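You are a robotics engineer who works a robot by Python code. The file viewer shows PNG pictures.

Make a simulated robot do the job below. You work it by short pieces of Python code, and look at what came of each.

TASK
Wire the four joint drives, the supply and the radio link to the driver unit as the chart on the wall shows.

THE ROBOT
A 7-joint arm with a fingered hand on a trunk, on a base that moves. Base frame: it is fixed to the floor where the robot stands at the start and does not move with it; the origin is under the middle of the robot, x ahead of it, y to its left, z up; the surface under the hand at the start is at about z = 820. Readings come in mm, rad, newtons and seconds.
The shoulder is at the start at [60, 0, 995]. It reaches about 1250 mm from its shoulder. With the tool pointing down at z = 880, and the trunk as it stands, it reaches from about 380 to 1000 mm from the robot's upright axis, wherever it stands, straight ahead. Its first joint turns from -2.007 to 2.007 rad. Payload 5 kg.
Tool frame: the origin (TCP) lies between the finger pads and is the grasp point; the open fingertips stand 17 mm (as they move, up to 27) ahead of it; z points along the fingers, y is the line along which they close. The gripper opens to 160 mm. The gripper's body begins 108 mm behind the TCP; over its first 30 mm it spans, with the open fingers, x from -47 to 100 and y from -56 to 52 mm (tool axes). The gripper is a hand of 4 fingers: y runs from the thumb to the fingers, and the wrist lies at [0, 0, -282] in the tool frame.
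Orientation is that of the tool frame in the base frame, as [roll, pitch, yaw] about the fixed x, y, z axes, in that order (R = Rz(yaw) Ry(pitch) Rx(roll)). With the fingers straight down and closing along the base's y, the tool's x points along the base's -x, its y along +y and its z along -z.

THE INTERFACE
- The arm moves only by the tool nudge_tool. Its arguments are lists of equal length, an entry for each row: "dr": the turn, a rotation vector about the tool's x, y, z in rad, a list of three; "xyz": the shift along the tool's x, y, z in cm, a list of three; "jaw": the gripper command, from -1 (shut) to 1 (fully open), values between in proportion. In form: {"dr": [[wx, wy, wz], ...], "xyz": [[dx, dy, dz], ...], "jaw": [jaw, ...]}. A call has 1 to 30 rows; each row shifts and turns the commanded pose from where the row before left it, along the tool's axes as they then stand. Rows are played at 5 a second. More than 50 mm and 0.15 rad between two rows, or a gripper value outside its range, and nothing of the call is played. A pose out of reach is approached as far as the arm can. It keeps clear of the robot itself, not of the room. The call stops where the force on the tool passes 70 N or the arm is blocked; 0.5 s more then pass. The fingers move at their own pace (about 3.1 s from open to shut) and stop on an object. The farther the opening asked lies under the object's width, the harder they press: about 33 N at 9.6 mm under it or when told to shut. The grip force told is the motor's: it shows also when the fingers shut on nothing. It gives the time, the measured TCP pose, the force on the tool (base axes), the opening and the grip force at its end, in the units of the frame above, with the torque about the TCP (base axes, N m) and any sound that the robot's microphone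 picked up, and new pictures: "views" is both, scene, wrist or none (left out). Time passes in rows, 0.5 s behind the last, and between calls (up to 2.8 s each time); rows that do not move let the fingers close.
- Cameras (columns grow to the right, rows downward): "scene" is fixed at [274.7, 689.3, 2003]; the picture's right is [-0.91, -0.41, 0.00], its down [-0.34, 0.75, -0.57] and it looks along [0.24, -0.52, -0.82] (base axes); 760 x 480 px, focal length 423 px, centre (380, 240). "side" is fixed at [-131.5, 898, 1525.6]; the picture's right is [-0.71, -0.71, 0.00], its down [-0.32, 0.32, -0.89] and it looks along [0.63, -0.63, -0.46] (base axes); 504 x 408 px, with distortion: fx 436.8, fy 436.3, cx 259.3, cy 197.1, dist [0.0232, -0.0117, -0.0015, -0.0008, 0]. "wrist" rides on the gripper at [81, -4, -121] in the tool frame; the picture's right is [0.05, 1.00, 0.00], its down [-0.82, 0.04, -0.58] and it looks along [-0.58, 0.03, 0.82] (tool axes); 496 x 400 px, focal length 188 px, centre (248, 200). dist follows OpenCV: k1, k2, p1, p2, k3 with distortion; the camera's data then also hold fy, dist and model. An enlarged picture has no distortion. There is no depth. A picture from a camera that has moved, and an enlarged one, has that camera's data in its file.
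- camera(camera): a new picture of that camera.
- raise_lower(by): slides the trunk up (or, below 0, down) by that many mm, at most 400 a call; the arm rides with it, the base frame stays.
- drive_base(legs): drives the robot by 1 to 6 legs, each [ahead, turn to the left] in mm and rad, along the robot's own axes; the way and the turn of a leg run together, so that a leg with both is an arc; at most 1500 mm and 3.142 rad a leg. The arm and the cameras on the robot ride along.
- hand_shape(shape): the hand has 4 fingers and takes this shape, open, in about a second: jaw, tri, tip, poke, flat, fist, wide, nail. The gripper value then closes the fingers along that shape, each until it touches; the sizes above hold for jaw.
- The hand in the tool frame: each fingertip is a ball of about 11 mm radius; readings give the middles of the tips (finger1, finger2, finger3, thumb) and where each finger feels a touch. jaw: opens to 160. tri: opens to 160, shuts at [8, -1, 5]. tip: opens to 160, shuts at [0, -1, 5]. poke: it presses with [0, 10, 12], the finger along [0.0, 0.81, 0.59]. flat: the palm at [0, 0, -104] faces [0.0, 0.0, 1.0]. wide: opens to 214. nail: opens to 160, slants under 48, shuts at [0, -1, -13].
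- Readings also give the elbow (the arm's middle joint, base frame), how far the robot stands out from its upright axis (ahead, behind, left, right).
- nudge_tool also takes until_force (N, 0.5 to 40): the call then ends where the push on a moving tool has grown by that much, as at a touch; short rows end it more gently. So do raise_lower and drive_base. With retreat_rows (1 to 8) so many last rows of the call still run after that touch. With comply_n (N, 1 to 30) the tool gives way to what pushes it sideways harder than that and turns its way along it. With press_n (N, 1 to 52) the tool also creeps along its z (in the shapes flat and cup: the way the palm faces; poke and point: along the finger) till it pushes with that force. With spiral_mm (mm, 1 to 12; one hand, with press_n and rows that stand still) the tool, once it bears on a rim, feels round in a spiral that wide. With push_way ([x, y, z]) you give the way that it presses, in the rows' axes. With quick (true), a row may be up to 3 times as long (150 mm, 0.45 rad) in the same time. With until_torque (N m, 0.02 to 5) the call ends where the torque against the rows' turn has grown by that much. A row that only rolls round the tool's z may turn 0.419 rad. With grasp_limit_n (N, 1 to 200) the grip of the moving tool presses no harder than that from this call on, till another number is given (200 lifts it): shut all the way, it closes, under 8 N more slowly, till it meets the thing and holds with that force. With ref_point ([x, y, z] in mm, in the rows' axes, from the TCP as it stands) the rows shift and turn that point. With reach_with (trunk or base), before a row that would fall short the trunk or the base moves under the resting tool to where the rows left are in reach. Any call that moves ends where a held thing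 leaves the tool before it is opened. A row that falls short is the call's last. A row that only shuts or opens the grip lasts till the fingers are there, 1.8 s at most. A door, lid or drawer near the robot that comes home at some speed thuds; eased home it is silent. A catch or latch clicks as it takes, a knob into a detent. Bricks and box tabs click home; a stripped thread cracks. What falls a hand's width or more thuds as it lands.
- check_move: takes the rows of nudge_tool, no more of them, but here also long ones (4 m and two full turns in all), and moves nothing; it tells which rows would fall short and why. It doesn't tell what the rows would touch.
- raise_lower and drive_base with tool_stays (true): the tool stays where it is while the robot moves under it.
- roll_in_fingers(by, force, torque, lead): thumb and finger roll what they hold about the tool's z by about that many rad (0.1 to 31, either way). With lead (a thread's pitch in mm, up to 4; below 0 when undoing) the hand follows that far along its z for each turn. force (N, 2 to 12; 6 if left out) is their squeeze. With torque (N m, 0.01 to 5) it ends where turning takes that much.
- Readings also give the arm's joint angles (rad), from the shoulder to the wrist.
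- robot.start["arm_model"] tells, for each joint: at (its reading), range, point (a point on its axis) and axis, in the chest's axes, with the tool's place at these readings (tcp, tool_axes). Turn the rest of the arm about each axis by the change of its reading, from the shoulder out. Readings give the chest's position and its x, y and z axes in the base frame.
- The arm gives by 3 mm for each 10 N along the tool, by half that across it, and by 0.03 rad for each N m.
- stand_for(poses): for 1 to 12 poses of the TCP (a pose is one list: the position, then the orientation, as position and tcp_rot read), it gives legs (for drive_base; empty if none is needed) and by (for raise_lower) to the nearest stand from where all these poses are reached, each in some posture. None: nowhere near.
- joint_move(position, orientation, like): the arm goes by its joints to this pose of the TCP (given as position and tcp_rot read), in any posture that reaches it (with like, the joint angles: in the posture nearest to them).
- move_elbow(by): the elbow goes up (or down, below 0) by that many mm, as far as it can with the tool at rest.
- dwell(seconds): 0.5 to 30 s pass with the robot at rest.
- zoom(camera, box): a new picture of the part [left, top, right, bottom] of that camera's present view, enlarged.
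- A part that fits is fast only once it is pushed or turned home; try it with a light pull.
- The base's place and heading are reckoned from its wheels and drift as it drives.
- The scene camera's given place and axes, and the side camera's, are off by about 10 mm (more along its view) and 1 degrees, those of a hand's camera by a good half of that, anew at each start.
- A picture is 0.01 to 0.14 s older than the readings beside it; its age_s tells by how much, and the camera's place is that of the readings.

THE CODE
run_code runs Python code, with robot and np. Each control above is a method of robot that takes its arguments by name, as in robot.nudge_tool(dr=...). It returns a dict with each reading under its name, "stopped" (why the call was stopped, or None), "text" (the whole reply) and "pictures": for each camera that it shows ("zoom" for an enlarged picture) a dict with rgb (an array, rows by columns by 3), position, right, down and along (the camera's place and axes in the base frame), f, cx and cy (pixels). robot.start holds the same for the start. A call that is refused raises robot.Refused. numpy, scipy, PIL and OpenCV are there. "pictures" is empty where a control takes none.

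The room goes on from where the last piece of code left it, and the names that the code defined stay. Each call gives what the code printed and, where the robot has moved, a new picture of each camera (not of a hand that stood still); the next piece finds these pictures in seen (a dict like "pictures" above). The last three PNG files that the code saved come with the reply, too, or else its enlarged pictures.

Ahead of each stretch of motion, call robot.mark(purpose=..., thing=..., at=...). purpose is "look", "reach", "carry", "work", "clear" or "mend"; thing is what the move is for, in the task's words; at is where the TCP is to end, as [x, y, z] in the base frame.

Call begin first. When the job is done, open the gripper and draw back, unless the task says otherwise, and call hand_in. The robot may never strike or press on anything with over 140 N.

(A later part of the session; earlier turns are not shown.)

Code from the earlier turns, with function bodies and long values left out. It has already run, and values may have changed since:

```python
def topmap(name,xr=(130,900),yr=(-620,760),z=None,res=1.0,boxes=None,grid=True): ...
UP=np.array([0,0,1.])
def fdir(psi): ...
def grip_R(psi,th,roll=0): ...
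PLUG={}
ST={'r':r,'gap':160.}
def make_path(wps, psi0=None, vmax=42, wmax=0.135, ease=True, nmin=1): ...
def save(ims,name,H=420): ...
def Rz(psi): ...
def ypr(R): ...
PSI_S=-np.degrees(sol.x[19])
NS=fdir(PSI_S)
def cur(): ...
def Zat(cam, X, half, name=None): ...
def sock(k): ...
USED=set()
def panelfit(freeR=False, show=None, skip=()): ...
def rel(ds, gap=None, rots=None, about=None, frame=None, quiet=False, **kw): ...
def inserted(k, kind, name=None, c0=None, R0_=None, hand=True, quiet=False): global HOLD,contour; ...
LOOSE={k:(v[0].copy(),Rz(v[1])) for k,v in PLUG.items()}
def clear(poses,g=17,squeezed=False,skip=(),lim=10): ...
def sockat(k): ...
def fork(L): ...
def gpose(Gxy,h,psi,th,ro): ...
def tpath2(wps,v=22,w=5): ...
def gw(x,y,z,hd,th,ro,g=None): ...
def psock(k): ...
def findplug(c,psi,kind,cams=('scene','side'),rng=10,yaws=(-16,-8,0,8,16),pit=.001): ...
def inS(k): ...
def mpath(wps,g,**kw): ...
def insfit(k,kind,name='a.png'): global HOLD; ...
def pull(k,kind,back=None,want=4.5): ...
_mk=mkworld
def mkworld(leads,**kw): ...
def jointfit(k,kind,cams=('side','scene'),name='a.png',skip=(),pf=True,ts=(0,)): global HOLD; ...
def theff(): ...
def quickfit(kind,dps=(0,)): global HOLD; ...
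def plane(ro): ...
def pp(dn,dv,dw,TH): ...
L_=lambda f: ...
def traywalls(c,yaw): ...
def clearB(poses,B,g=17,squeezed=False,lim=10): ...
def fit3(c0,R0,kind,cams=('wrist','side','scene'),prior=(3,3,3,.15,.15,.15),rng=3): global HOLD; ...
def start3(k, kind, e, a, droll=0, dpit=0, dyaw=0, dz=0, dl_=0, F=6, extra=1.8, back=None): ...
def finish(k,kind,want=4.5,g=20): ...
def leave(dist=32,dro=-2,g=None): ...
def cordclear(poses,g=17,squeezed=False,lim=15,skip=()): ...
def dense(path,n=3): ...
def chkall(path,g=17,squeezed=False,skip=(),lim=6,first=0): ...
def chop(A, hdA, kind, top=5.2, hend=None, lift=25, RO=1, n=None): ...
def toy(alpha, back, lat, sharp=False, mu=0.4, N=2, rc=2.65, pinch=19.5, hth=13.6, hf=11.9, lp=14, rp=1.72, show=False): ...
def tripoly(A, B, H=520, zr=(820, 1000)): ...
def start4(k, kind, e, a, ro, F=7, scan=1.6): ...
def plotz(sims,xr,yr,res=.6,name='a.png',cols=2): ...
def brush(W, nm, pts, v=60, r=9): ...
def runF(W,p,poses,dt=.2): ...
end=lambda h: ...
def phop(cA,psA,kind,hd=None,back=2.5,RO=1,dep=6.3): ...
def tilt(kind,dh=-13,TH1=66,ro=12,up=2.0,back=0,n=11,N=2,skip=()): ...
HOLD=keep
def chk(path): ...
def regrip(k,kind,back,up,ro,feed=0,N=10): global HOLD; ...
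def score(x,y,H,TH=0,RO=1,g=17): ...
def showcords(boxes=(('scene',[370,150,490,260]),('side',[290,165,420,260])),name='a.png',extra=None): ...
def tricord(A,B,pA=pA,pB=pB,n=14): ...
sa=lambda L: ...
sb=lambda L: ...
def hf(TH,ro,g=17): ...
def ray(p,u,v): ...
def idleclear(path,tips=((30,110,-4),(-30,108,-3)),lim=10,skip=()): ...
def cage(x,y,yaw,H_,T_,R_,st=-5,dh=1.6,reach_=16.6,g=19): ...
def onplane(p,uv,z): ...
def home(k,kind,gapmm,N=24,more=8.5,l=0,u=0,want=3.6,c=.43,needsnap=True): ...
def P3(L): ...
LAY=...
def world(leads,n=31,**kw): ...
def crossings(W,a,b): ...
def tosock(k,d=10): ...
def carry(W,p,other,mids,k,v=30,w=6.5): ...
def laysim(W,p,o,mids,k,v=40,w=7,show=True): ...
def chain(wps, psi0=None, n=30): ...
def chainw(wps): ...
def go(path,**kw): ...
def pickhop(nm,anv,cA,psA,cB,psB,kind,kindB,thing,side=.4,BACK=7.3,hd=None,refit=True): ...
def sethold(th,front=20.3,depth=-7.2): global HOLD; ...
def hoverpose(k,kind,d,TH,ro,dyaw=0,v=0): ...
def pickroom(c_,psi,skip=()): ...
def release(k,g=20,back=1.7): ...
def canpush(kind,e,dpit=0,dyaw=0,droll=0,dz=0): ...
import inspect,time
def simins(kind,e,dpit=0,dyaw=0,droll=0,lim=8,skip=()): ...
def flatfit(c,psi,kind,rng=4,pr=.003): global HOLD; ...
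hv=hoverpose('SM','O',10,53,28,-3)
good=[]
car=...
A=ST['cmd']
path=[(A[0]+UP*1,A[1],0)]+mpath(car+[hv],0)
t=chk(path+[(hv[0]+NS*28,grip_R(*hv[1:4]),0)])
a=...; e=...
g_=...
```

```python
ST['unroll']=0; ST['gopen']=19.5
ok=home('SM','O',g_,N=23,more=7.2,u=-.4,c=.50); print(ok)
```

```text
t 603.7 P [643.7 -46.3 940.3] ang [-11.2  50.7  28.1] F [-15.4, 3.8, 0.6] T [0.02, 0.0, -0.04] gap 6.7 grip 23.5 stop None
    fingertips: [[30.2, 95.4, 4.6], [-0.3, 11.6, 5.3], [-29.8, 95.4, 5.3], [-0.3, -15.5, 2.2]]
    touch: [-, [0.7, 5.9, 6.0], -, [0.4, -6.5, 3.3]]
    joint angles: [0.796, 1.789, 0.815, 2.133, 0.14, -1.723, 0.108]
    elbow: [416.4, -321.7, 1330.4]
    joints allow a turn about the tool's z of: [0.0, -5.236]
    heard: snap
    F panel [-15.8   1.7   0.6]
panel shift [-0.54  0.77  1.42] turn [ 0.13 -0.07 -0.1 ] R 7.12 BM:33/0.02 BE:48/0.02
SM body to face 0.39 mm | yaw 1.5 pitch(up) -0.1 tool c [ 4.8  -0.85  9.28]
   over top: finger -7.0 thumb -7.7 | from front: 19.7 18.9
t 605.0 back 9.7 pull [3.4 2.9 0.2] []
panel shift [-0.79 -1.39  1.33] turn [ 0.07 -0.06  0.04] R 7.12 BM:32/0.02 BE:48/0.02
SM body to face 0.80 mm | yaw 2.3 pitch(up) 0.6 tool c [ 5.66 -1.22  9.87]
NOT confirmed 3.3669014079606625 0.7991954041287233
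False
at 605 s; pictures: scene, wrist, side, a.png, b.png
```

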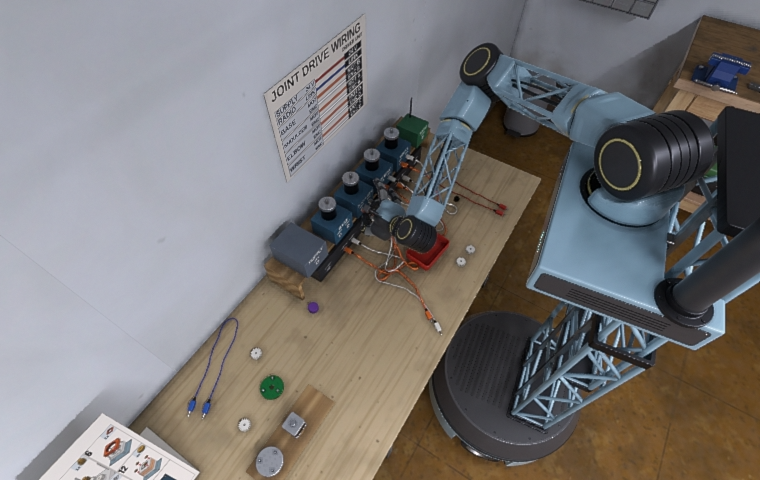

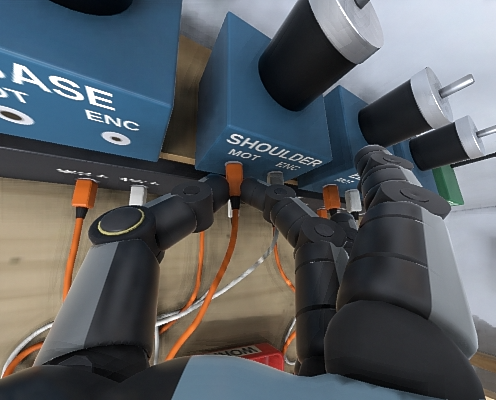

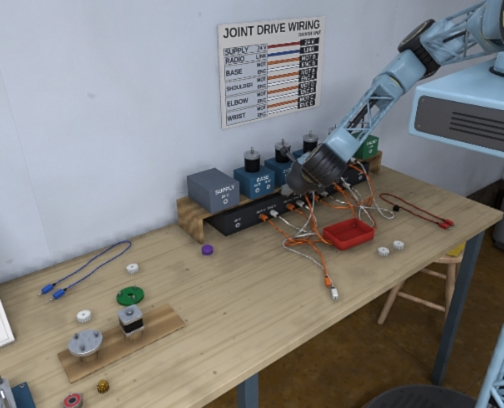

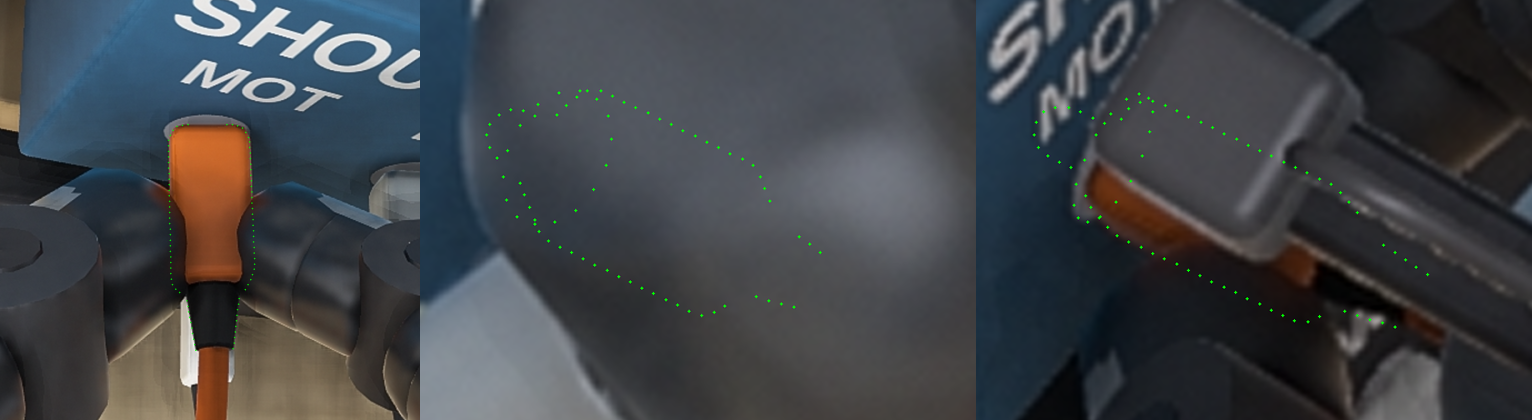

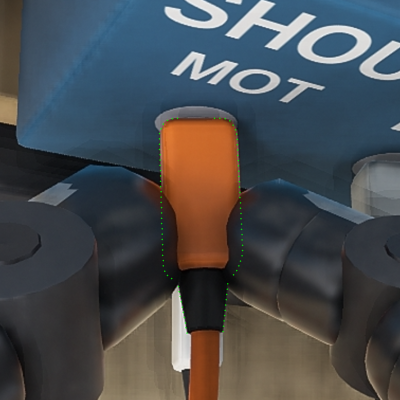

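```python
robot.mark(purpose='work',thing='plug into SHOULDER MOT: press home',at=sockat('SM'))
r=rel([[x,1.0,0] for x in (2.5,5,7.5,10,11.6,11.6)],until_force=30,grasp_limit_n=24)
g_=insfit('SM','O'); print(g_)
```

```text
t 606.4 P [645.5 -45.7 940.8] ang [-11.2  50.7  28.2] F [-17.7, 2.2, 0.6] T [0.01, 0.02, -0.09] gap 7.0 grip 23.7 stop None
    fingertips: [[30.2, 95.4, 4.6], [0.2, 10.3, 5.4], [-29.8, 95.4, 5.3], [-0.3, -15.5, 2.2]]
    touch: [-, [-0.5, 5.4, 4.9], -, [-0.3, -7.3, 4.1]]
    joint angles: [0.791, 1.787, 0.813, 2.131, 0.143, -1.723, 0.112]
    elbow: [419.2, -318.0, 1331.6]
    joints allow a turn about the tool's z of: [0.0, -5.236]
    F panel [-17.8  -0.2   0.6]
panel shift [-0.47 -1.17  0.53] turn [ 0.09 -0.11 -0.01] R 7.11 BM:33/0.02 BE:48/0.02
SM body to face 0.37 mm | yaw 0.5 pitch(up) 0.5 tool c [ 4.7  -0.61  9.1 ]
   over top: finger -7.0 thumb -7.8 | from front: 19.3 19.0
0.3708580040553301
at 606 s; pictures: scene, wrist, side, a.png
```

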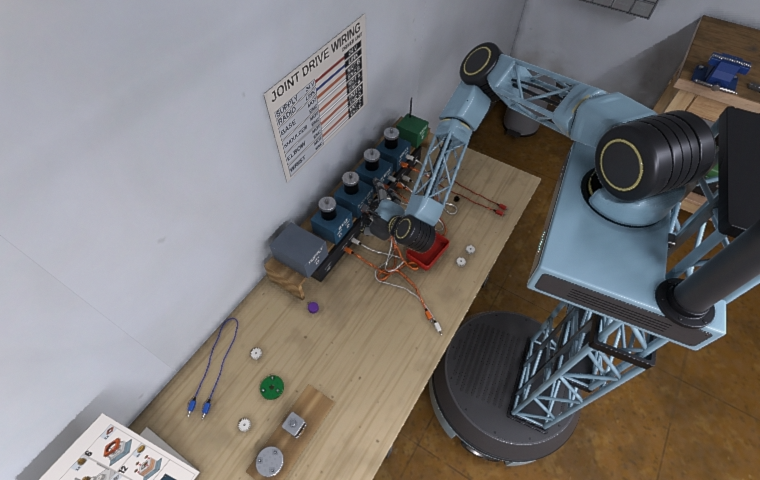

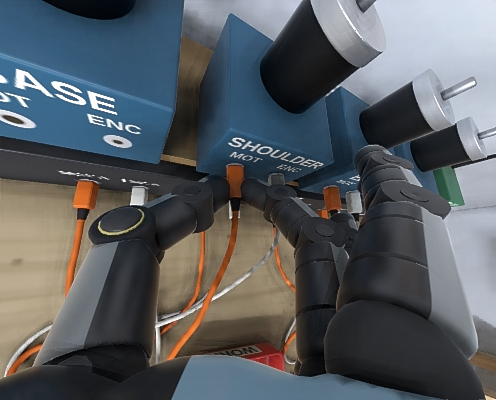

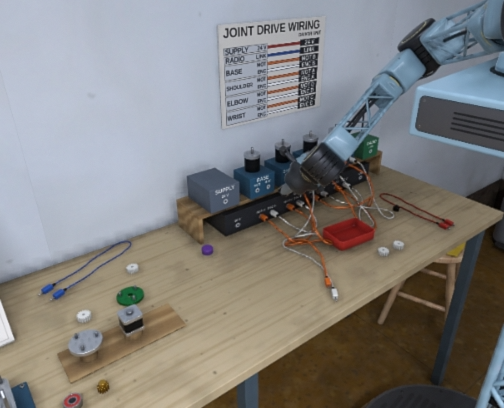

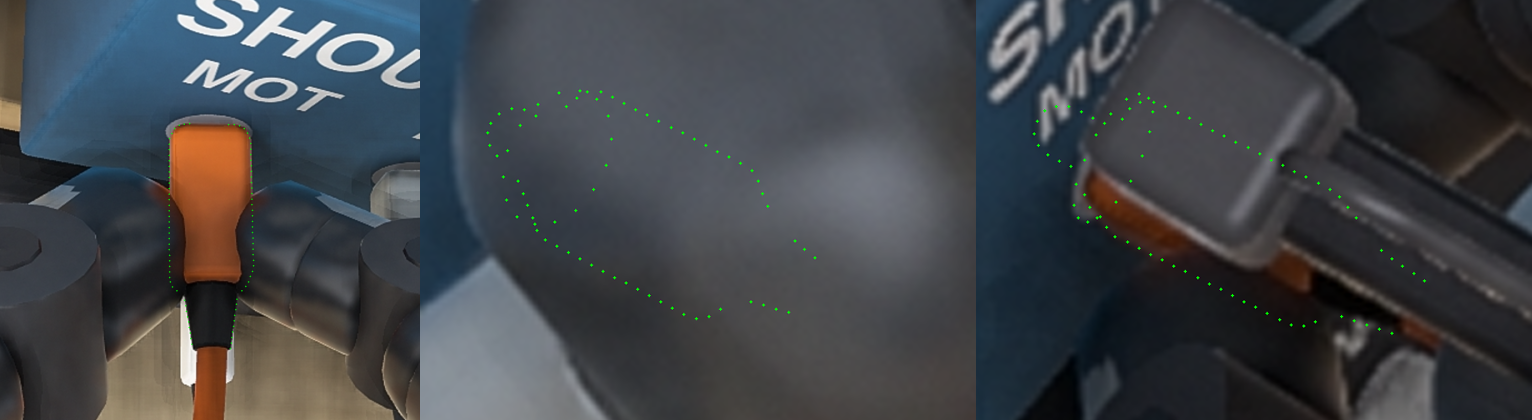

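```python
F_,im=pull('SM','O',back=10.8); save([im],'b.png',400)
gp=(psock('SM')-(cur()[0]+cur()[1]@(HOLD[0]+HOLD[1][:,0]*13)))@NS; print(F_,gp)
if F_>1.5 and gp<.65:
    r=release('SM',g=19.5,back=F_*.43); USED.add('SM'); ST['cmd']=cur(); print('released',r['finger_gap'])
```

```text
t 607.7 back 10.8 pull [3.6 1.  0.9] []
panel shift [-0.68 -0.72  0.65] turn [ 0.09 -0.06 -0.03] R 7.12 BM:32/0.02 BE:48/0.02
SM body to face 0.70 mm | yaw 1.4 pitch(up) 1.2 tool c [ 5.5  -0.98  9.84]
3.5536731148308225 0.6986223525613172
at 608 s; pictures: scene, wrist, side, b.png
```

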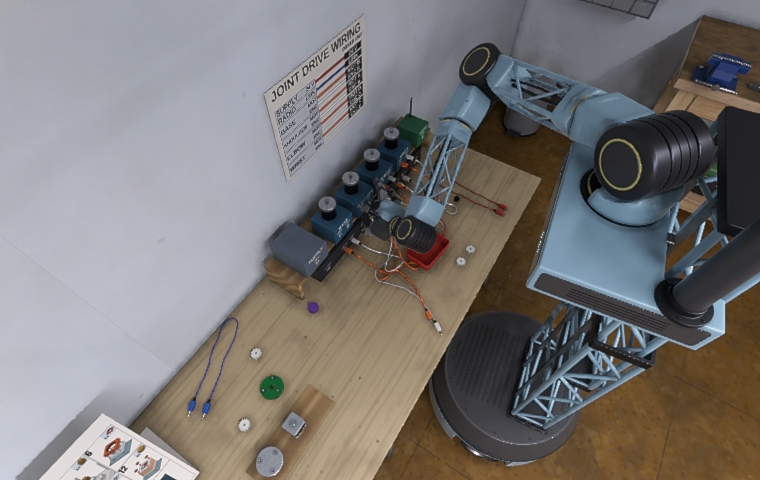

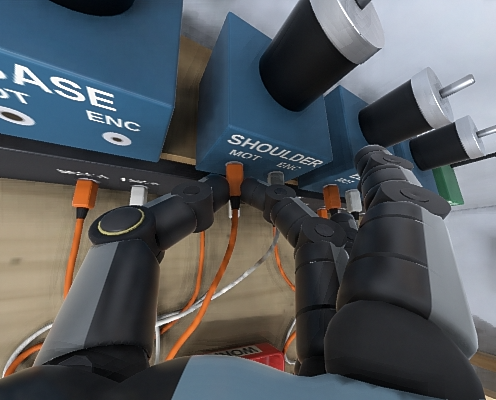

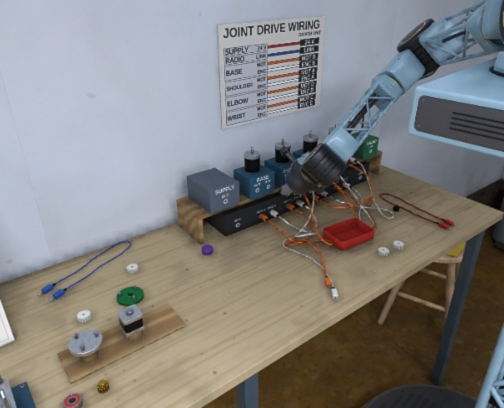

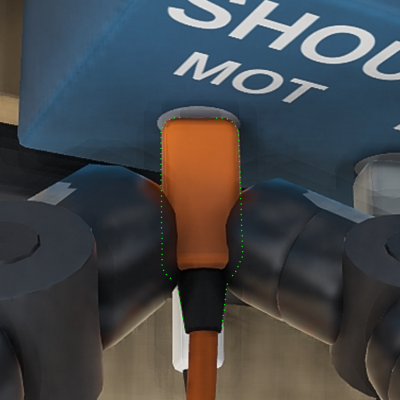

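```python
r=release('SM',g=19.5,back=2.6); USED.add('SM'); ST['cmd']=cur(); print('released',r['finger_gap'],r['force'])
ST['wpic']=robot.camera(camera='wrist')['pictures']['wrist']
panelfit(skip=('SM',)); P_,R_=cur(); g_,im=inserted('SM','O',c0=psock('SM')-NS*13.3,R0_=R_@HOLD[1],hand=False); save([im],'b.png',400)
im=topmap('a.png',(260,720),(-200,280),res=.45)
```

```text
released 18.9 [0.2, 0.0, -0.9]
panel shift [-0.33 -0.9   1.35] turn [ 0.06 -0.02  0.02] R 7.12 BM:31/0.01 BE:48/0.02
SM body to face 0.48 mm | yaw 1.4 pitch(up) 3.0 tool c [ 4.96 -1.22  9.1 ]
at 610 s; pictures: scene, wrist, side, b.png, a.png
```

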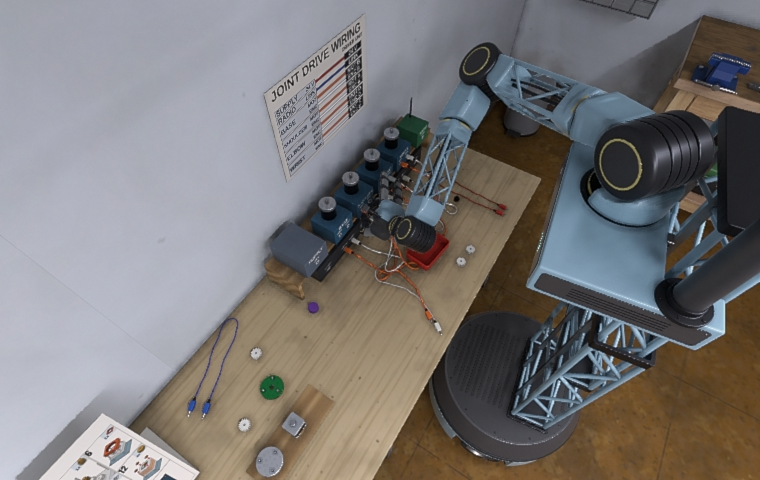

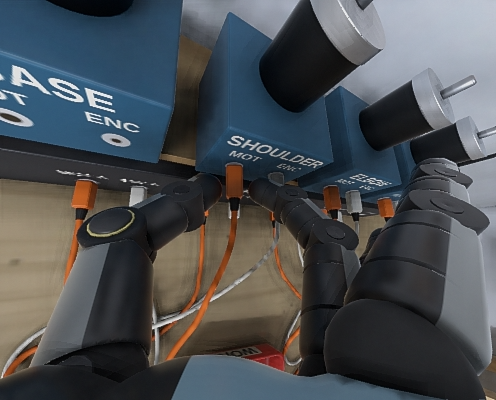

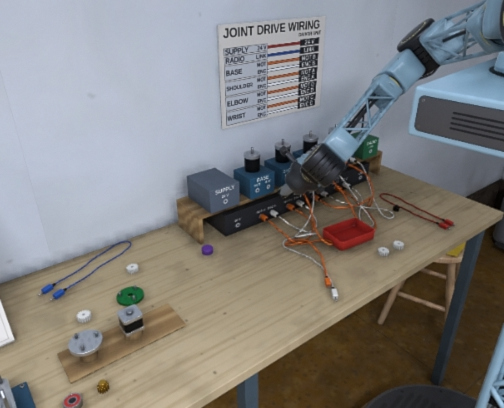

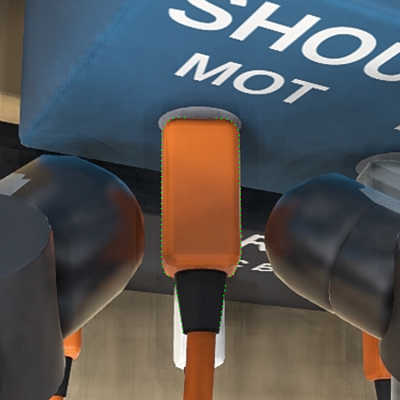

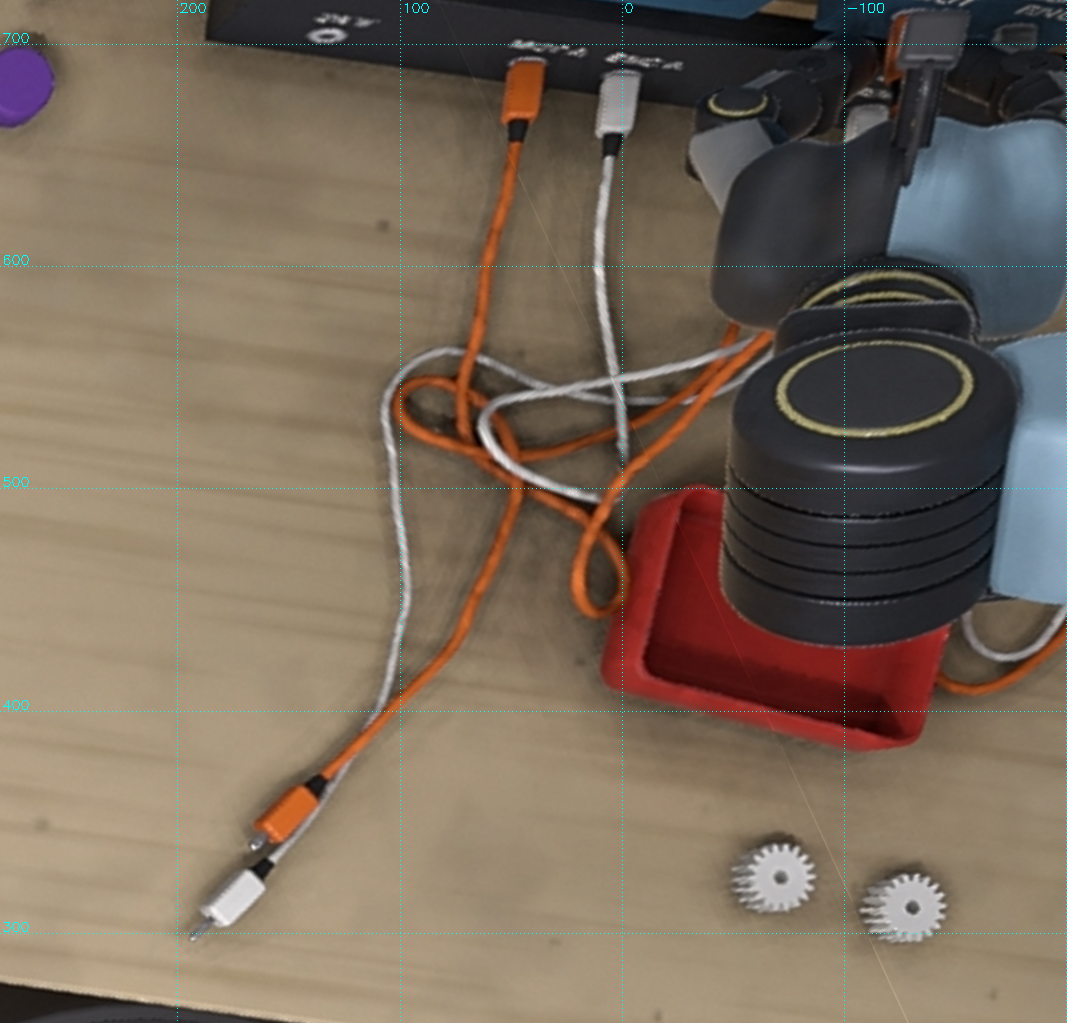

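```python
Hs=HOLD
sethold(53,20.5,-6.3)
USED.add('BM')
for TH in (50,56,62):
  for ro in (14,18,22,26,30,36):
    hv=hoverpose('BE','W',0,TH,ro,-2); Ps=[(hv[0]+NS*d,grip_R(*hv[1:4])) for d in (-8,3,14)]
    print(TH,ro,{k:v for k,v in clear(Ps,g=10,squeezed=True,lim=6).items() if 'module' not in k},'| open',{k:v for k,v in clear(Ps[2:],g=19,lim=5).items() if 'module' not in k})
USED.discard('BM'); HOLD=Hs
```

```text
   over top: finger -6.9 thumb -5.6 | from front: 19.7 21.4
50 14 {'BMboot/ttip': -6.0, 'BM/ttip': -4.9, 'BMboot/tDIP': -6.1, 'BMboot/tmid': -7.5, 'SMboot/f3': 5.5, 'BM/tDIP': -1.6, 'BM/tmid': -2.1} | open {'BM/tDIP': -2.5, 'BM/tmid': -2.4, 'BM/ttip': -7.7, 'BMboot/tDIP': -7.8, 'BMboot/tmid': -9.2, 'BMboot/ttip': -9.7}
50 18 {'BMboot/ttip': -8.3, 'BM/ttip': -5.2, 'BMboot/tDIP': -7.5, 'BMboot/tmid': -9.8, 'BM/tDIP': -3.4, 'BM/tmid': -2.3} | open {'BM/tDIP': -4.4, 'BM/tmid': -2.5, 'BM/ttip': -7.7, 'BMboot/tDIP': -8.7, 'BMboot/tmid': -11.5, 'BMboot/ttip': -11.2}
50 22 {'BMboot/ttip': -10.0, 'BM/tDIP': -4.9, 'BM/ttip': -5.3, 'BMboot/tDIP': -9.1, 'BMboot/tmid': -11.5, 'BM/tmid': -2.3} | open {'BM/tDIP': -5.5, 'BM/tmid': -2.5, 'BM/ttip': -7.8, 'BMboot/tDIP': -10.9, 'BMboot/tmid': -12.5, 'BMboot/ttip': -11.4}
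50 26 {'BMboot/ttip': -10.4, 'BM/tDIP': -5.6, 'BM/ttip': -5.3, 'BMboot/tDIP': -11.4, 'BMboot/tmid': -11.9, 'BM/tmid': -2.3} | open {'BM/tDIP': -5.7, 'BM/tmid': -2.5, 'BM/ttip': -7.7, 'BMboot/tDIP': -12.2, 'BMboot/tmid': -12.5, 'BMboot/ttip': -11.4}
50 30 {'BM/tDIP': -5.6, 'BM/ttip': -5.2, 'BMboot/tDIP': -11.7, 'BMboot/tmid': -11.9, 'BMboot/ttip': -10.4, 'BM/tmid': -2.3} | open {'BM/tDIP': -5.7, 'BM/tmid': -2.5, 'BM/ttip': -7.6, 'BMboot/tDIP': -12.9, 'BMboot/tmid': -12.5, 'BMboot/ttip': -11.2}
50 36 {'BM/tDIP': -5.6, 'BM/ttip': -4.9, 'BMboot/tDIP': -14.0, 'BMboot/tmid': -11.8, 'BMboot/ttip': -10.3, 'BM/tmid': -2.3} | open {'BM/tDIP': -5.7, 'BM/tmid': -2.5, 'BM/ttip': -7.3, 'BMboot/tDIP': -14.4, 'BMboot/tmid': -11.3, 'BMboot/ttip': -9.8}
56 14 {'BM/ttip': -3.4, 'BMboot/tDIP': -7.4, 'BMboot/tmid': -8.9, 'BMboot/ttip': -7.4, 'SMboot/f3': 5.2, 'BM/tDIP': -2.7, 'BM/tmid': -0.7} | open {'BM/tDIP': -3.1, 'BM/tmid': -0.9, 'BM/ttip': -6.3, 'BMboot/tDIP': -9.9, 'BMboot/tmid': -10.9, 'BMboot/ttip': -9.6}
56 18 {'BM/ttip': -3.4, 'BMboot/tDIP': -8.4, 'BMboot/tmid': -9.0, 'BMboot/ttip': -7.5, 'SMboot/f3': 5.3, 'BM/tDIP': -3.2, 'BM/tmid': -0.7} | open {'BM/tDIP': -3.4, 'BM/tmid': -0.9, 'BM/ttip': -6.3, 'BMboot/tDIP': -10.4, 'BMboot/tmid': -10.9, 'BMboot/ttip': -9.6}
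56 22 {'BM/ttip': -3.3, 'BMboot/tDIP': -9.7, 'BMboot/tmid': -9.1, 'BMboot/ttip': -7.6, 'BM/tDIP': -3.3, 'BM/tmid': -0.7} | open {'BM/tDIP': -3.4, 'BM/tmid': -0.9, 'BM/ttip': -6.1, 'BMboot/tDIP': -11.8, 'BMboot/tmid': -10.9, 'BMboot/ttip': -9.5}
56 26 {'BM/ttip': -3.0, 'BMboot/tDIP': -11.0, 'BMboot/tmid': -9.0, 'BMboot/ttip': -7.5, 'BM/tDIP': -3.3, 'BM/tmid': -0.7} | open {'BM/tDIP': -3.4, 'BM/tmid': -0.9, 'BM/ttip': -5.9, 'BMboot/tDIP': -13.4, 'BMboot/tmid': -10.8, 'BMboot/ttip': -9.3}
56 30 {'BM/ttip': -2.7, 'BMboot/tDIP': -11.1, 'BMboot/tmid': -8.7, 'BMboot/ttip': -7.2, 'BM/tDIP': -3.3, 'BM/tmid': -0.7} | open {'BM/tDIP': -3.4, 'BM/tmid': -0.8, 'BM/ttip': -5.4, 'BMboot/tDIP': -13.4, 'BMboot/tmid': -9.6, 'BMboot/ttip': -8.1}
56 36 {'BM/ttip': -1.8, 'BMboot/tDIP': -11.0, 'BMboot/tmid': -6.9, 'BMboot/ttip': -5.4, 'BM/tDIP': -3.3, 'BM/tmid': -0.6} | open {'BM/tDIP': -3.4, 'BM/tmid': -0.4, 'BM/ttip': -3.6, 'BMboot/tDIP': -10.6, 'BMboot/tmid': -6.4, 'BMboot/ttip': -4.9}
62 14 {'BM/ttip': -2.2, 'BMboot/tDIP': -8.0, 'BMboot/tmid': -7.2, 'BMboot/ttip': -5.7, 'SMboot/f3': 4.9, 'BM/tDIP': -1.5, 'BM/tmid': 0.4} | open {'BM/tDIP': -1.7, 'BM/tmid': 0.1, 'BM/ttip': -5.3, 'BMboot/tDIP': -11.5, 'BMboot/tmid': -9.8, 'BMboot/ttip': -8.4}
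62 18 {'BM/ttip': -1.9, 'BMboot/tDIP': -8.5, 'BMboot/tmid': -7.0, 'BMboot/ttip': -5.5, 'SMboot/f3': 4.9, 'BM/tDIP': -1.5, 'BM/tmid': 0.4} | open {'BM/tDIP': -1.7, 'BM/tmid': 0.1, 'BM/ttip': -5.1, 'BMboot/tDIP': -11.7, 'BMboot/tmid': -9.6, 'BMboot/ttip': -8.1}
62 22 {'BM/ttip': -1.5, 'BMboot/tDIP': -8.7, 'BMboot/tmid': -6.6, 'BMboot/ttip': -5.1, 'SMboot/f3': 5.5, 'BM/tDIP': -1.6, 'BM/tmid': 0.5} | open {'BM/tDIP': -1.7, 'BM/tmid': 0.1, 'BM/ttip': -4.5, 'BMboot/tDIP': -11.7, 'BMboot/tmid': -8.4, 'BMboot/ttip': -6.9}
62 26 {'BMboot/tDIP': -8.7, 'BMboot/tmid': -5.5, 'BMboot/ttip': -4.0, 'BM/tDIP': -1.6, 'BM/tmid': 0.6, 'BM/ttip': -0.8} | open {'BM/tDIP': -1.7, 'BM/tmid': 0.3, 'BM/ttip': -3.3, 'BMboot/tDIP': -11.7, 'BMboot/tmid': -6.6, 'BMboot/ttip': -5.1}
62 30 {'BMboot/tDIP': -8.5, 'BMboot/tmid': -4.0, 'BMboot/ttip': -2.5, 'BM/tDIP': -1.5, 'BM/tmid': 0.9, 'BM/ttip': 0.1} | open {'BM/tDIP': -1.7, 'BM/tmid': 0.9, 'BM/ttip': -1.9, 'BMboot/tDIP': -10.0, 'BMboot/tmid': -4.4, 'BMboot/ttip': -2.9}
62 36 {'BMboot/tDIP': -6.9, 'BMboot/tmid': -1.4, 'BM/tDIP': -1.5, 'BM/tmid': 2.0, 'BM/ttip': 1.8, 'BMboot/ttip': 0.2} | open {'BM/tDIP': -1.4, 'BM/tmid': 2.3, 'BM/ttip': 0.7, 'BMboot/tDIP': -6.2, 'BMboot/tmid': -1.0, 'BMboot/ttip': 0.5}
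at 610 s; pictures: none, as the robot has not moved
```

```python
cls=type(world.__globals__.get('W')) if 'W' in globals() else None
print(_mk, cls)
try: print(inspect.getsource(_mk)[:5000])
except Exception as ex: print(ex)
print(LAY.keys(), {k:(len(v),round(np.linalg.norm(np.diff(v,axis=0),axis=1).sum())) for k,v in LAY.items()}); print(PLUG.keys())
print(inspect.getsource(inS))
pA=Zat('scene',np.array([450,70,830.]),125); pB=Zat('side',np.array([470,60,840.]),125)
save([pA['rgb'],pB['rgb']],'a.png',700)
```

```text
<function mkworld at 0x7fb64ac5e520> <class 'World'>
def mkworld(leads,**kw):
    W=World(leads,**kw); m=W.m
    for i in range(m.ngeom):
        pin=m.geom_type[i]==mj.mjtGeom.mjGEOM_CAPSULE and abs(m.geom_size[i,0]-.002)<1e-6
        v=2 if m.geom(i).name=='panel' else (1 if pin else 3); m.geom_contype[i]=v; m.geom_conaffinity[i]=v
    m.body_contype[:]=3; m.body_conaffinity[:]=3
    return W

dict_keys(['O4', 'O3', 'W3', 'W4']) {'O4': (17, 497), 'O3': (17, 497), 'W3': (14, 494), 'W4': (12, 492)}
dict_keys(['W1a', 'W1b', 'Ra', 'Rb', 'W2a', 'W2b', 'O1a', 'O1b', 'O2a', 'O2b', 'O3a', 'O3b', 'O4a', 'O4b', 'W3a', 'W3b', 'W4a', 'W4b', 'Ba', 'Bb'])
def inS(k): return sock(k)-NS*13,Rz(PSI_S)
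at 610 s; pictures: a.png
```

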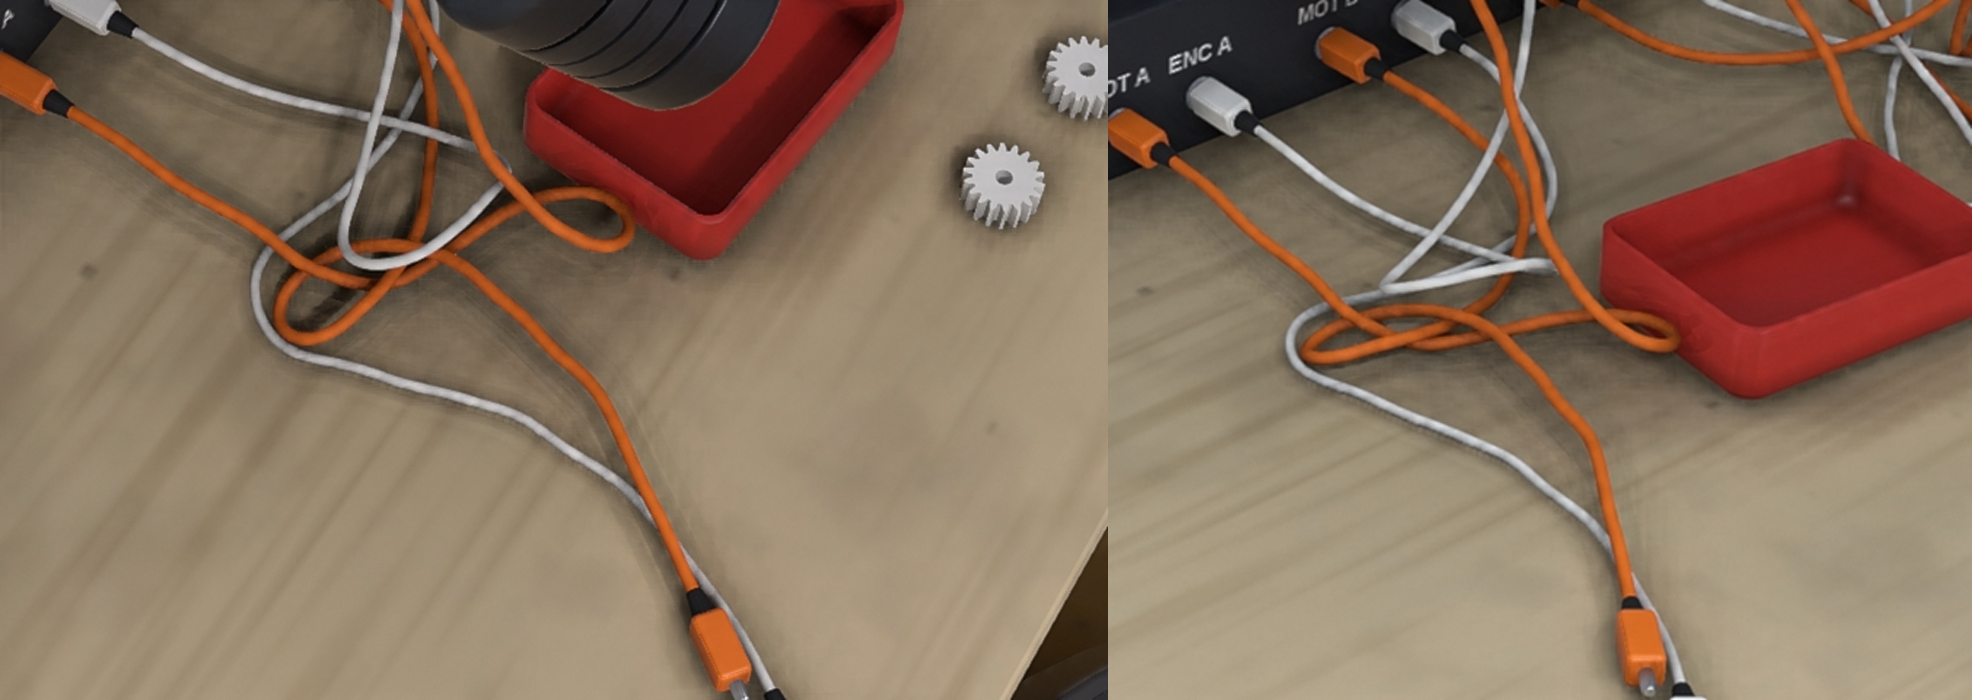

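```python
print(LAY['W4'].round()); print(PLUG['W4a'],PLUG['W4b'])
for k in ('dMA','dEA','dMB','dEB','SM','SE','BE','BM'): print(k,(sock(k)-NS*36).round())
```

```text
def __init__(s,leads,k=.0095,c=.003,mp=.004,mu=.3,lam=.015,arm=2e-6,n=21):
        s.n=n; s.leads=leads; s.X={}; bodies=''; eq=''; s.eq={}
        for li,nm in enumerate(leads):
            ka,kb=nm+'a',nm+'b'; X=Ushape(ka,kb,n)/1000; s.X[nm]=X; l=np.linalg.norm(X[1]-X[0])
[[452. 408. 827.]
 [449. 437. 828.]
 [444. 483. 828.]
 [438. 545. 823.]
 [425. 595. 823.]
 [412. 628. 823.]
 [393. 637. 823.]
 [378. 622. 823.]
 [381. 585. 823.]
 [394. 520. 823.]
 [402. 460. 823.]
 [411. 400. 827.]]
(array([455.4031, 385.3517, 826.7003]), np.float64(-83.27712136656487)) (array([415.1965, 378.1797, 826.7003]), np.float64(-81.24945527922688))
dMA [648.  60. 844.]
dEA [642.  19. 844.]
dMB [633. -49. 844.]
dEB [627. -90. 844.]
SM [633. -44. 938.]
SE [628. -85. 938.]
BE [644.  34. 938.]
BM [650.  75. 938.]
at 610 s; pictures: none, as the robot has not moved
```

```python
cB,psB,ib=findplug((353,153),133,'O',pit=.05); cW,psW,iw=findplug((317,178),135,'W')
save(ib+iw,'b.png',300)
def L3(k,pts,end):
    return np.array([sock(k)-NS*30]+[[x,y,820.2+h] for x,y,h in pts]+[end])
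lay={'O3':L3('dMB',[(600,-50,16),(560,-35,7),(530,0,5),(515,45,6),(517,70,8),(528,97,3),(545,95,2.4),(548,75,2.4),(535,58,10),(510,52,15),(470,66,10),(430,77,8),(395,112,7.5),(375,132,7)],cB-fdir(psB)*17),
 'O4':L3('dMA',[(600,65,17),(560,72,11),(545,73,7.5),(530,73,3.5),(512,60,2.4),(495,30,3),(480,10,6),(455,3,10),(443,15,16),(455,35,26),(490,35,48),(530,10,80),(580,-25,108)],sock('SM')-NS*30),
 'W4':L3('dEB',[(600,-86,17),(570,-72,6),(548,-50,2.4),(542,0,2.4),(552,50,2.4),(564,78,2.4),(540,107,2.4),(490,103,2.4),(445,98,2.4),(400,108,2.4),(365,128,2.4),(338,154,5)],cW-fdir(psW)*17),
 'W3':L3('dEA',[(600,17,16),(550,7,10),(510,2,11),(492,18,14),(495,55,22),(515,75,30),(535,60,42),(548,10,68),(575,-45,98)],sock('SE')-NS*30)}
print({k:round(np.linalg.norm(np.diff(v,axis=0),axis=1).sum()) for k,v in lay.items()})
ends={'O3':('dMB',None),'O4':('dMA','SM'),'W4':('dEB',None),'W3':('dEA','SE')}
W0=mkworld(list(lay),n=31,k=.0075)
for nm,(ka,kb) in ends.items():
    Rb=Rz(PSI_S) if kb else Rz(psB if nm=='O3' else psW)
    W0.put(nm,Rz(PSI_S),lay[nm],Rb); W0.fix(nm+'a',*inS(ka))
    if kb: W0.fix(nm+'b',*inS(kb))
    else: W0.fix(nm+'b',cB if nm=='O3' else cW,Rb)
W0.step(300); W0.free('O3b'); W0.free('W4b'); W0.step(400)
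W0.report(['O3b','W4b']); print(crossings(W0,'O3','O4'),'|',crossings(W0,'O3','W4'),'|',crossings(W0,'W4','O4'))
plotz([(W0,'now')],(260,720),(-200,280),res=.6,cols=1)
```

```text
found [353.8 153.1 825.8] [133.7  -3.2   3. ]
found [315.8 177.3 826.4] [135.1  -0.    0. ]
{'O3': 493, 'O4': 507, 'W4': 504, 'W3': 460}
 O3b [358 146 828] [ 130    0 -104] | W4b [315 176 827] [133   0   0] {}
6/22u 10/8o 16/6u 20/10o | 6/7o 29/25o | 8/23u 12/5u
at 610 s; pictures: b.png, a.png
```

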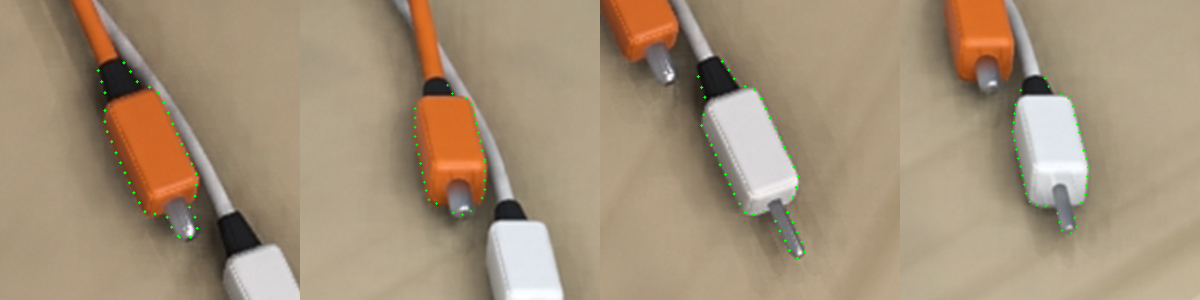

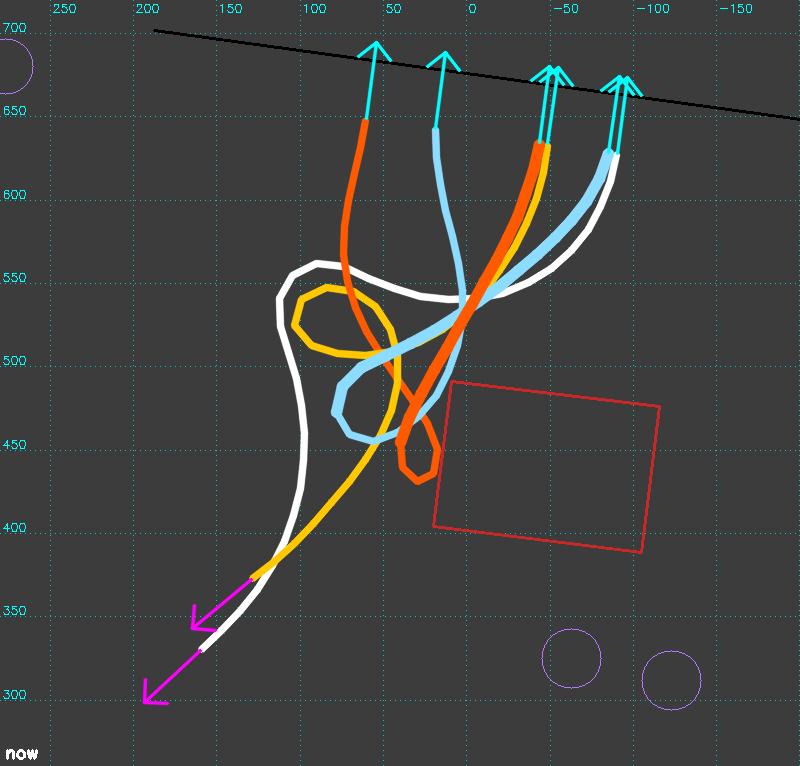

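```python
t0=time.time(); sims=[]
opts={'direct':[(365,160,880,120,0),(420,160,930,88,0),(520,110,965,40,0)],
      'wide':[(355,175,880,122,0),(385,240,915,100,0),(490,215,950,65,0),(560,110,965,25,0)],
      'high':[(350,165,900,122,0),(370,180,990,100,0),(480,150,1010,55,0),(560,80,975,15,0)],
      'widelow':[(350,185,860,124,0),(385,250,865,105,0),(480,240,900,70,0),(560,120,955,25,0)]}
for nm,m in opts.items():
    W,n_=laysim(W0,'W4b','O3b',m,'BE',show=False); W.report(['O3b'],nm); print('   ',crossings(W,'O3','W4')); sims.append((W,nm))
plotz(sims,(280,720),(-130,300),res=.75); print(time.time()-t0)
```

```text
direct O3b [353 144 827] [145   0 180] {'tray': 0.254}
    4/6o 8/21u 19/19o
wide O3b [349 156 827] [144   0 180] {'tray': 0.248}
    5/6o 8/21u 19/18o
high O3b [346 147 827] [ 137    0 -180] {'tray': 0.267}
    4/6o 9/20u 19/18o
widelow O3b [354 161 827] [ 143    0 -180] {'tray': 0.255}
    5/6o 8/21u 19/18o
176.59257459640503
at 610 s; pictures: a.png
```

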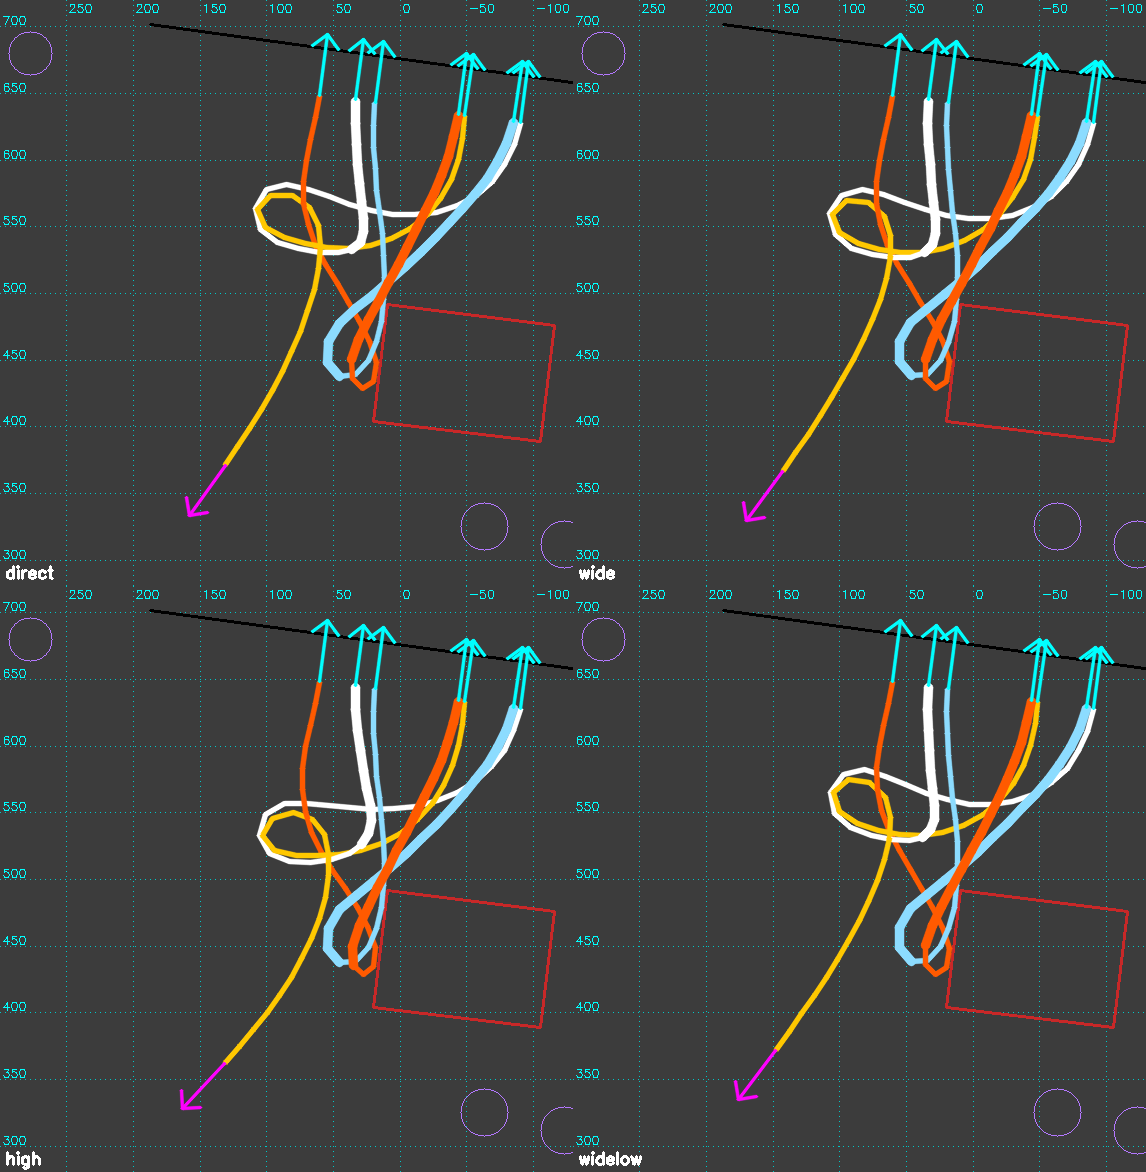

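```python
def weldF(W):
    out={}
    for p,i in W.eq.items():
        if W.d.eq_active[i]:
            rows=np.nonzero((W.d.efc_type==0)&(W.d.efc_id==i))[0]; out[p]=round(float(np.linalg.norm(W.d.efc_force[rows[:3]])),2)
    return out
W1=sims[0][0]; print(weldF(W1))
W2=fork(W1); c_,R_=W2.pose('O3b'); y0=ypr(R_)[0]
# keep the plug's present roll
Rr=Rz(y0).T@R_
P=tpath2([(*c_,y0,0),(*(c_+UP*20),y0,0),(400,170,920,105,0),(500,150,960,55,0)]+tosock('BM'),v=40,w=7); mx=0
for x in P: W2.run('O3b',[(x[0],x[1]@Rr)]); mx=max(mx,weldF(W2)['O3b'])
W2.step(400); print(mx,weldF(W2),W2.hits)
plotz([(W1,'W4 in'),(W2,'O3 in')],(280,720),(-130,300),res=.75)
```

```text
{'O3a': 0.06, 'O4a': 0.1, 'O4b': 0.24, 'W4a': 0.13, 'W4b': 0.19, 'W3a': 0.09, 'W3b': 0.34}
0.09 {'O3a': 0.11, 'O3b': 0.16, 'O4a': 0.09, 'O4b': 0.26, 'W4a': 0.15, 'W4b': 0.08, 'W3a': 0.07, 'W3b': 0.34} {'tray': np.float64(0.23985268971686982)}
at 610 s; pictures: a.png
```

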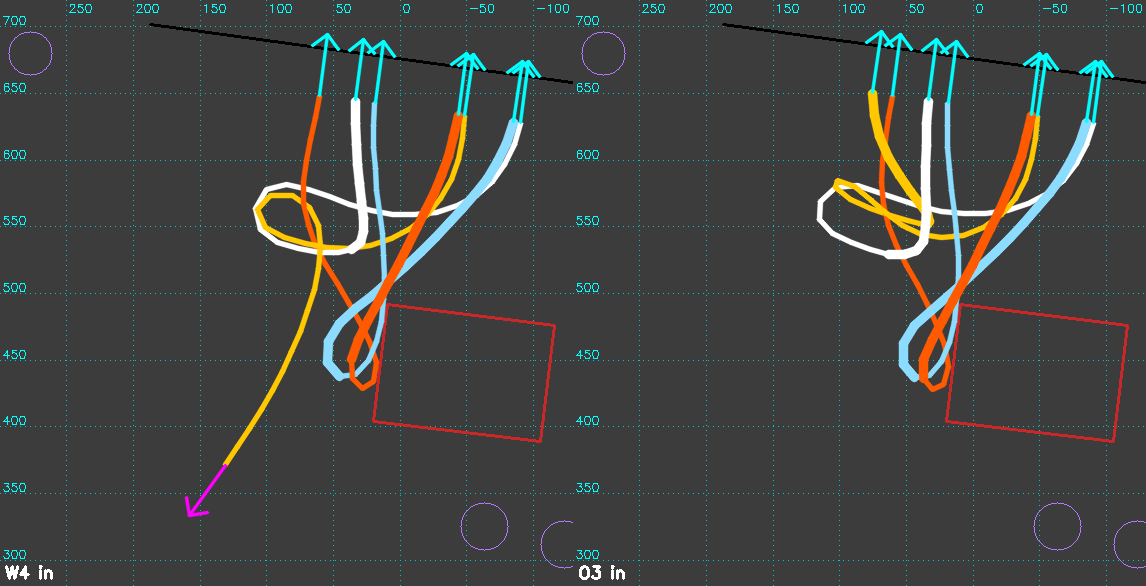

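```python
LOOSE['O3b']=(cB,Rz(psB)); LOOSE['W4b']=(cW,Rz(psW))
G0=cW-fdir(psW)*7; GB=cB-fdir(psB)*2.5
print('pick room',clear([gpose(G0,h,psW,0,1) for h in (26,18,12)],g=16.4,skip=('table','W4b'),lim=10))
appr=[leave(30,0),gw(585,-10,985,0,45,22,18),gw(490,110,975,50,22,10,17),gw(370,170,915,110,5,3,16.5),gw(325,172,880,131,1,1,16.4),gw(G0[0],G0[1],862,psW,0,1,16.4)]
path=make_path(appr); chkall(path); print(chk(path))
for h0,dh in ((134,-12),(125,-12),(118,-14),(112,-14),(105,-12),(105,-18),(100,-12)):
  for TH1,ro in ((65,10),):
    d=clear([gpose(GB,19.5+1.2*min(1,2*f_),h0+dh*f_,TH1*f_,1+(ro-1)*f_**.8) for f_ in np.linspace(0,1,9)],g=10,skip=('O3b','W4b','table'),lim=15)
    print(h0,dh,TH1,ro,d,chainw(appr+[gw(*G0[:2],833,psW,0,1),gw(*GB[:2],840,h0,0,1),gw(*GB[:2],840,h0+dh/2,TH1/2,7),gw(*GB[:2],840,h0+dh,TH1,ro)])[:90])
W=fork(W0); c_,R_=W.pose('W4b'); y0=ypr(R_)[0]; c2,R2=W.pose('O3b')
for x in tpath2([(*c_,y0,0),(*(c_+UP*16),y0,0),(*(c2+UP*20),112,0),(*(c2+UP*14),112,0)],v=12): W.run('W4b',[x]); print(x[0].round(),W.pose('O3b')[0].round(1),ypr(W.pose('O3b')[1]).round())
```

```text
pick room {}
22 rows {'SM/ftip': 0.3, 'SM/ttip': -1.7, 'SMboot/ftip': 5.1, 'SMboot/ttip': 2.1} {}
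every row is in reach
134 -12 65 10 {'tray/plate': -10.3, 'tray/palm': -6.5, 'tray/wrist': 5.8} every row is in reach
125 -12 65 10 {'tray/plate': -10.3, 'tray/palm': -1.9, 'tray/wrist': 5.4} every row is in reach
118 -14 65 10 {'tray/plate': -6.7, 'tray/palm': 1.4, 'tray/wrist': 9.8} every row is in reach
112 -14 65 10 {'tray/plate': -1.5, 'tray/palm': 3.1} every row is in reach
105 -12 65 10 {'tray/f3': 14.4, 'tray/plate': 10.8, 'tray/palm': 6.5} every row is in reach
105 -18 65 10 {'tray/palm': 13.9} every row is in reach
100 -12 65 10 {'tray/f3': 14.8, 'tray/palm': 12.3} every row is in reach
[315. 176. 839.] [359.3 147.5 829.1] [ 129.    2. -111.]
[316. 175. 844.] [359.  147.2 829.7] [ 129.    3. -121.]
[324. 169. 846.] [357.6 145.  829.7] [ 130.    2. -139.]
[337. 160. 847.] [355.6 142.6 828.5] [ 132.   -0. -160.]
[349. 152. 848.] [353.5 140.4 826.7] [ 133.   -0. -180.]
[357. 147. 848.] [353.5 140.3 826.7] [132.   0. 180.]
[358. 146. 842.] [353.4 140.2 826.7] [132.   0. 180.]
at 610 s; pictures: scene, wrist, side
```

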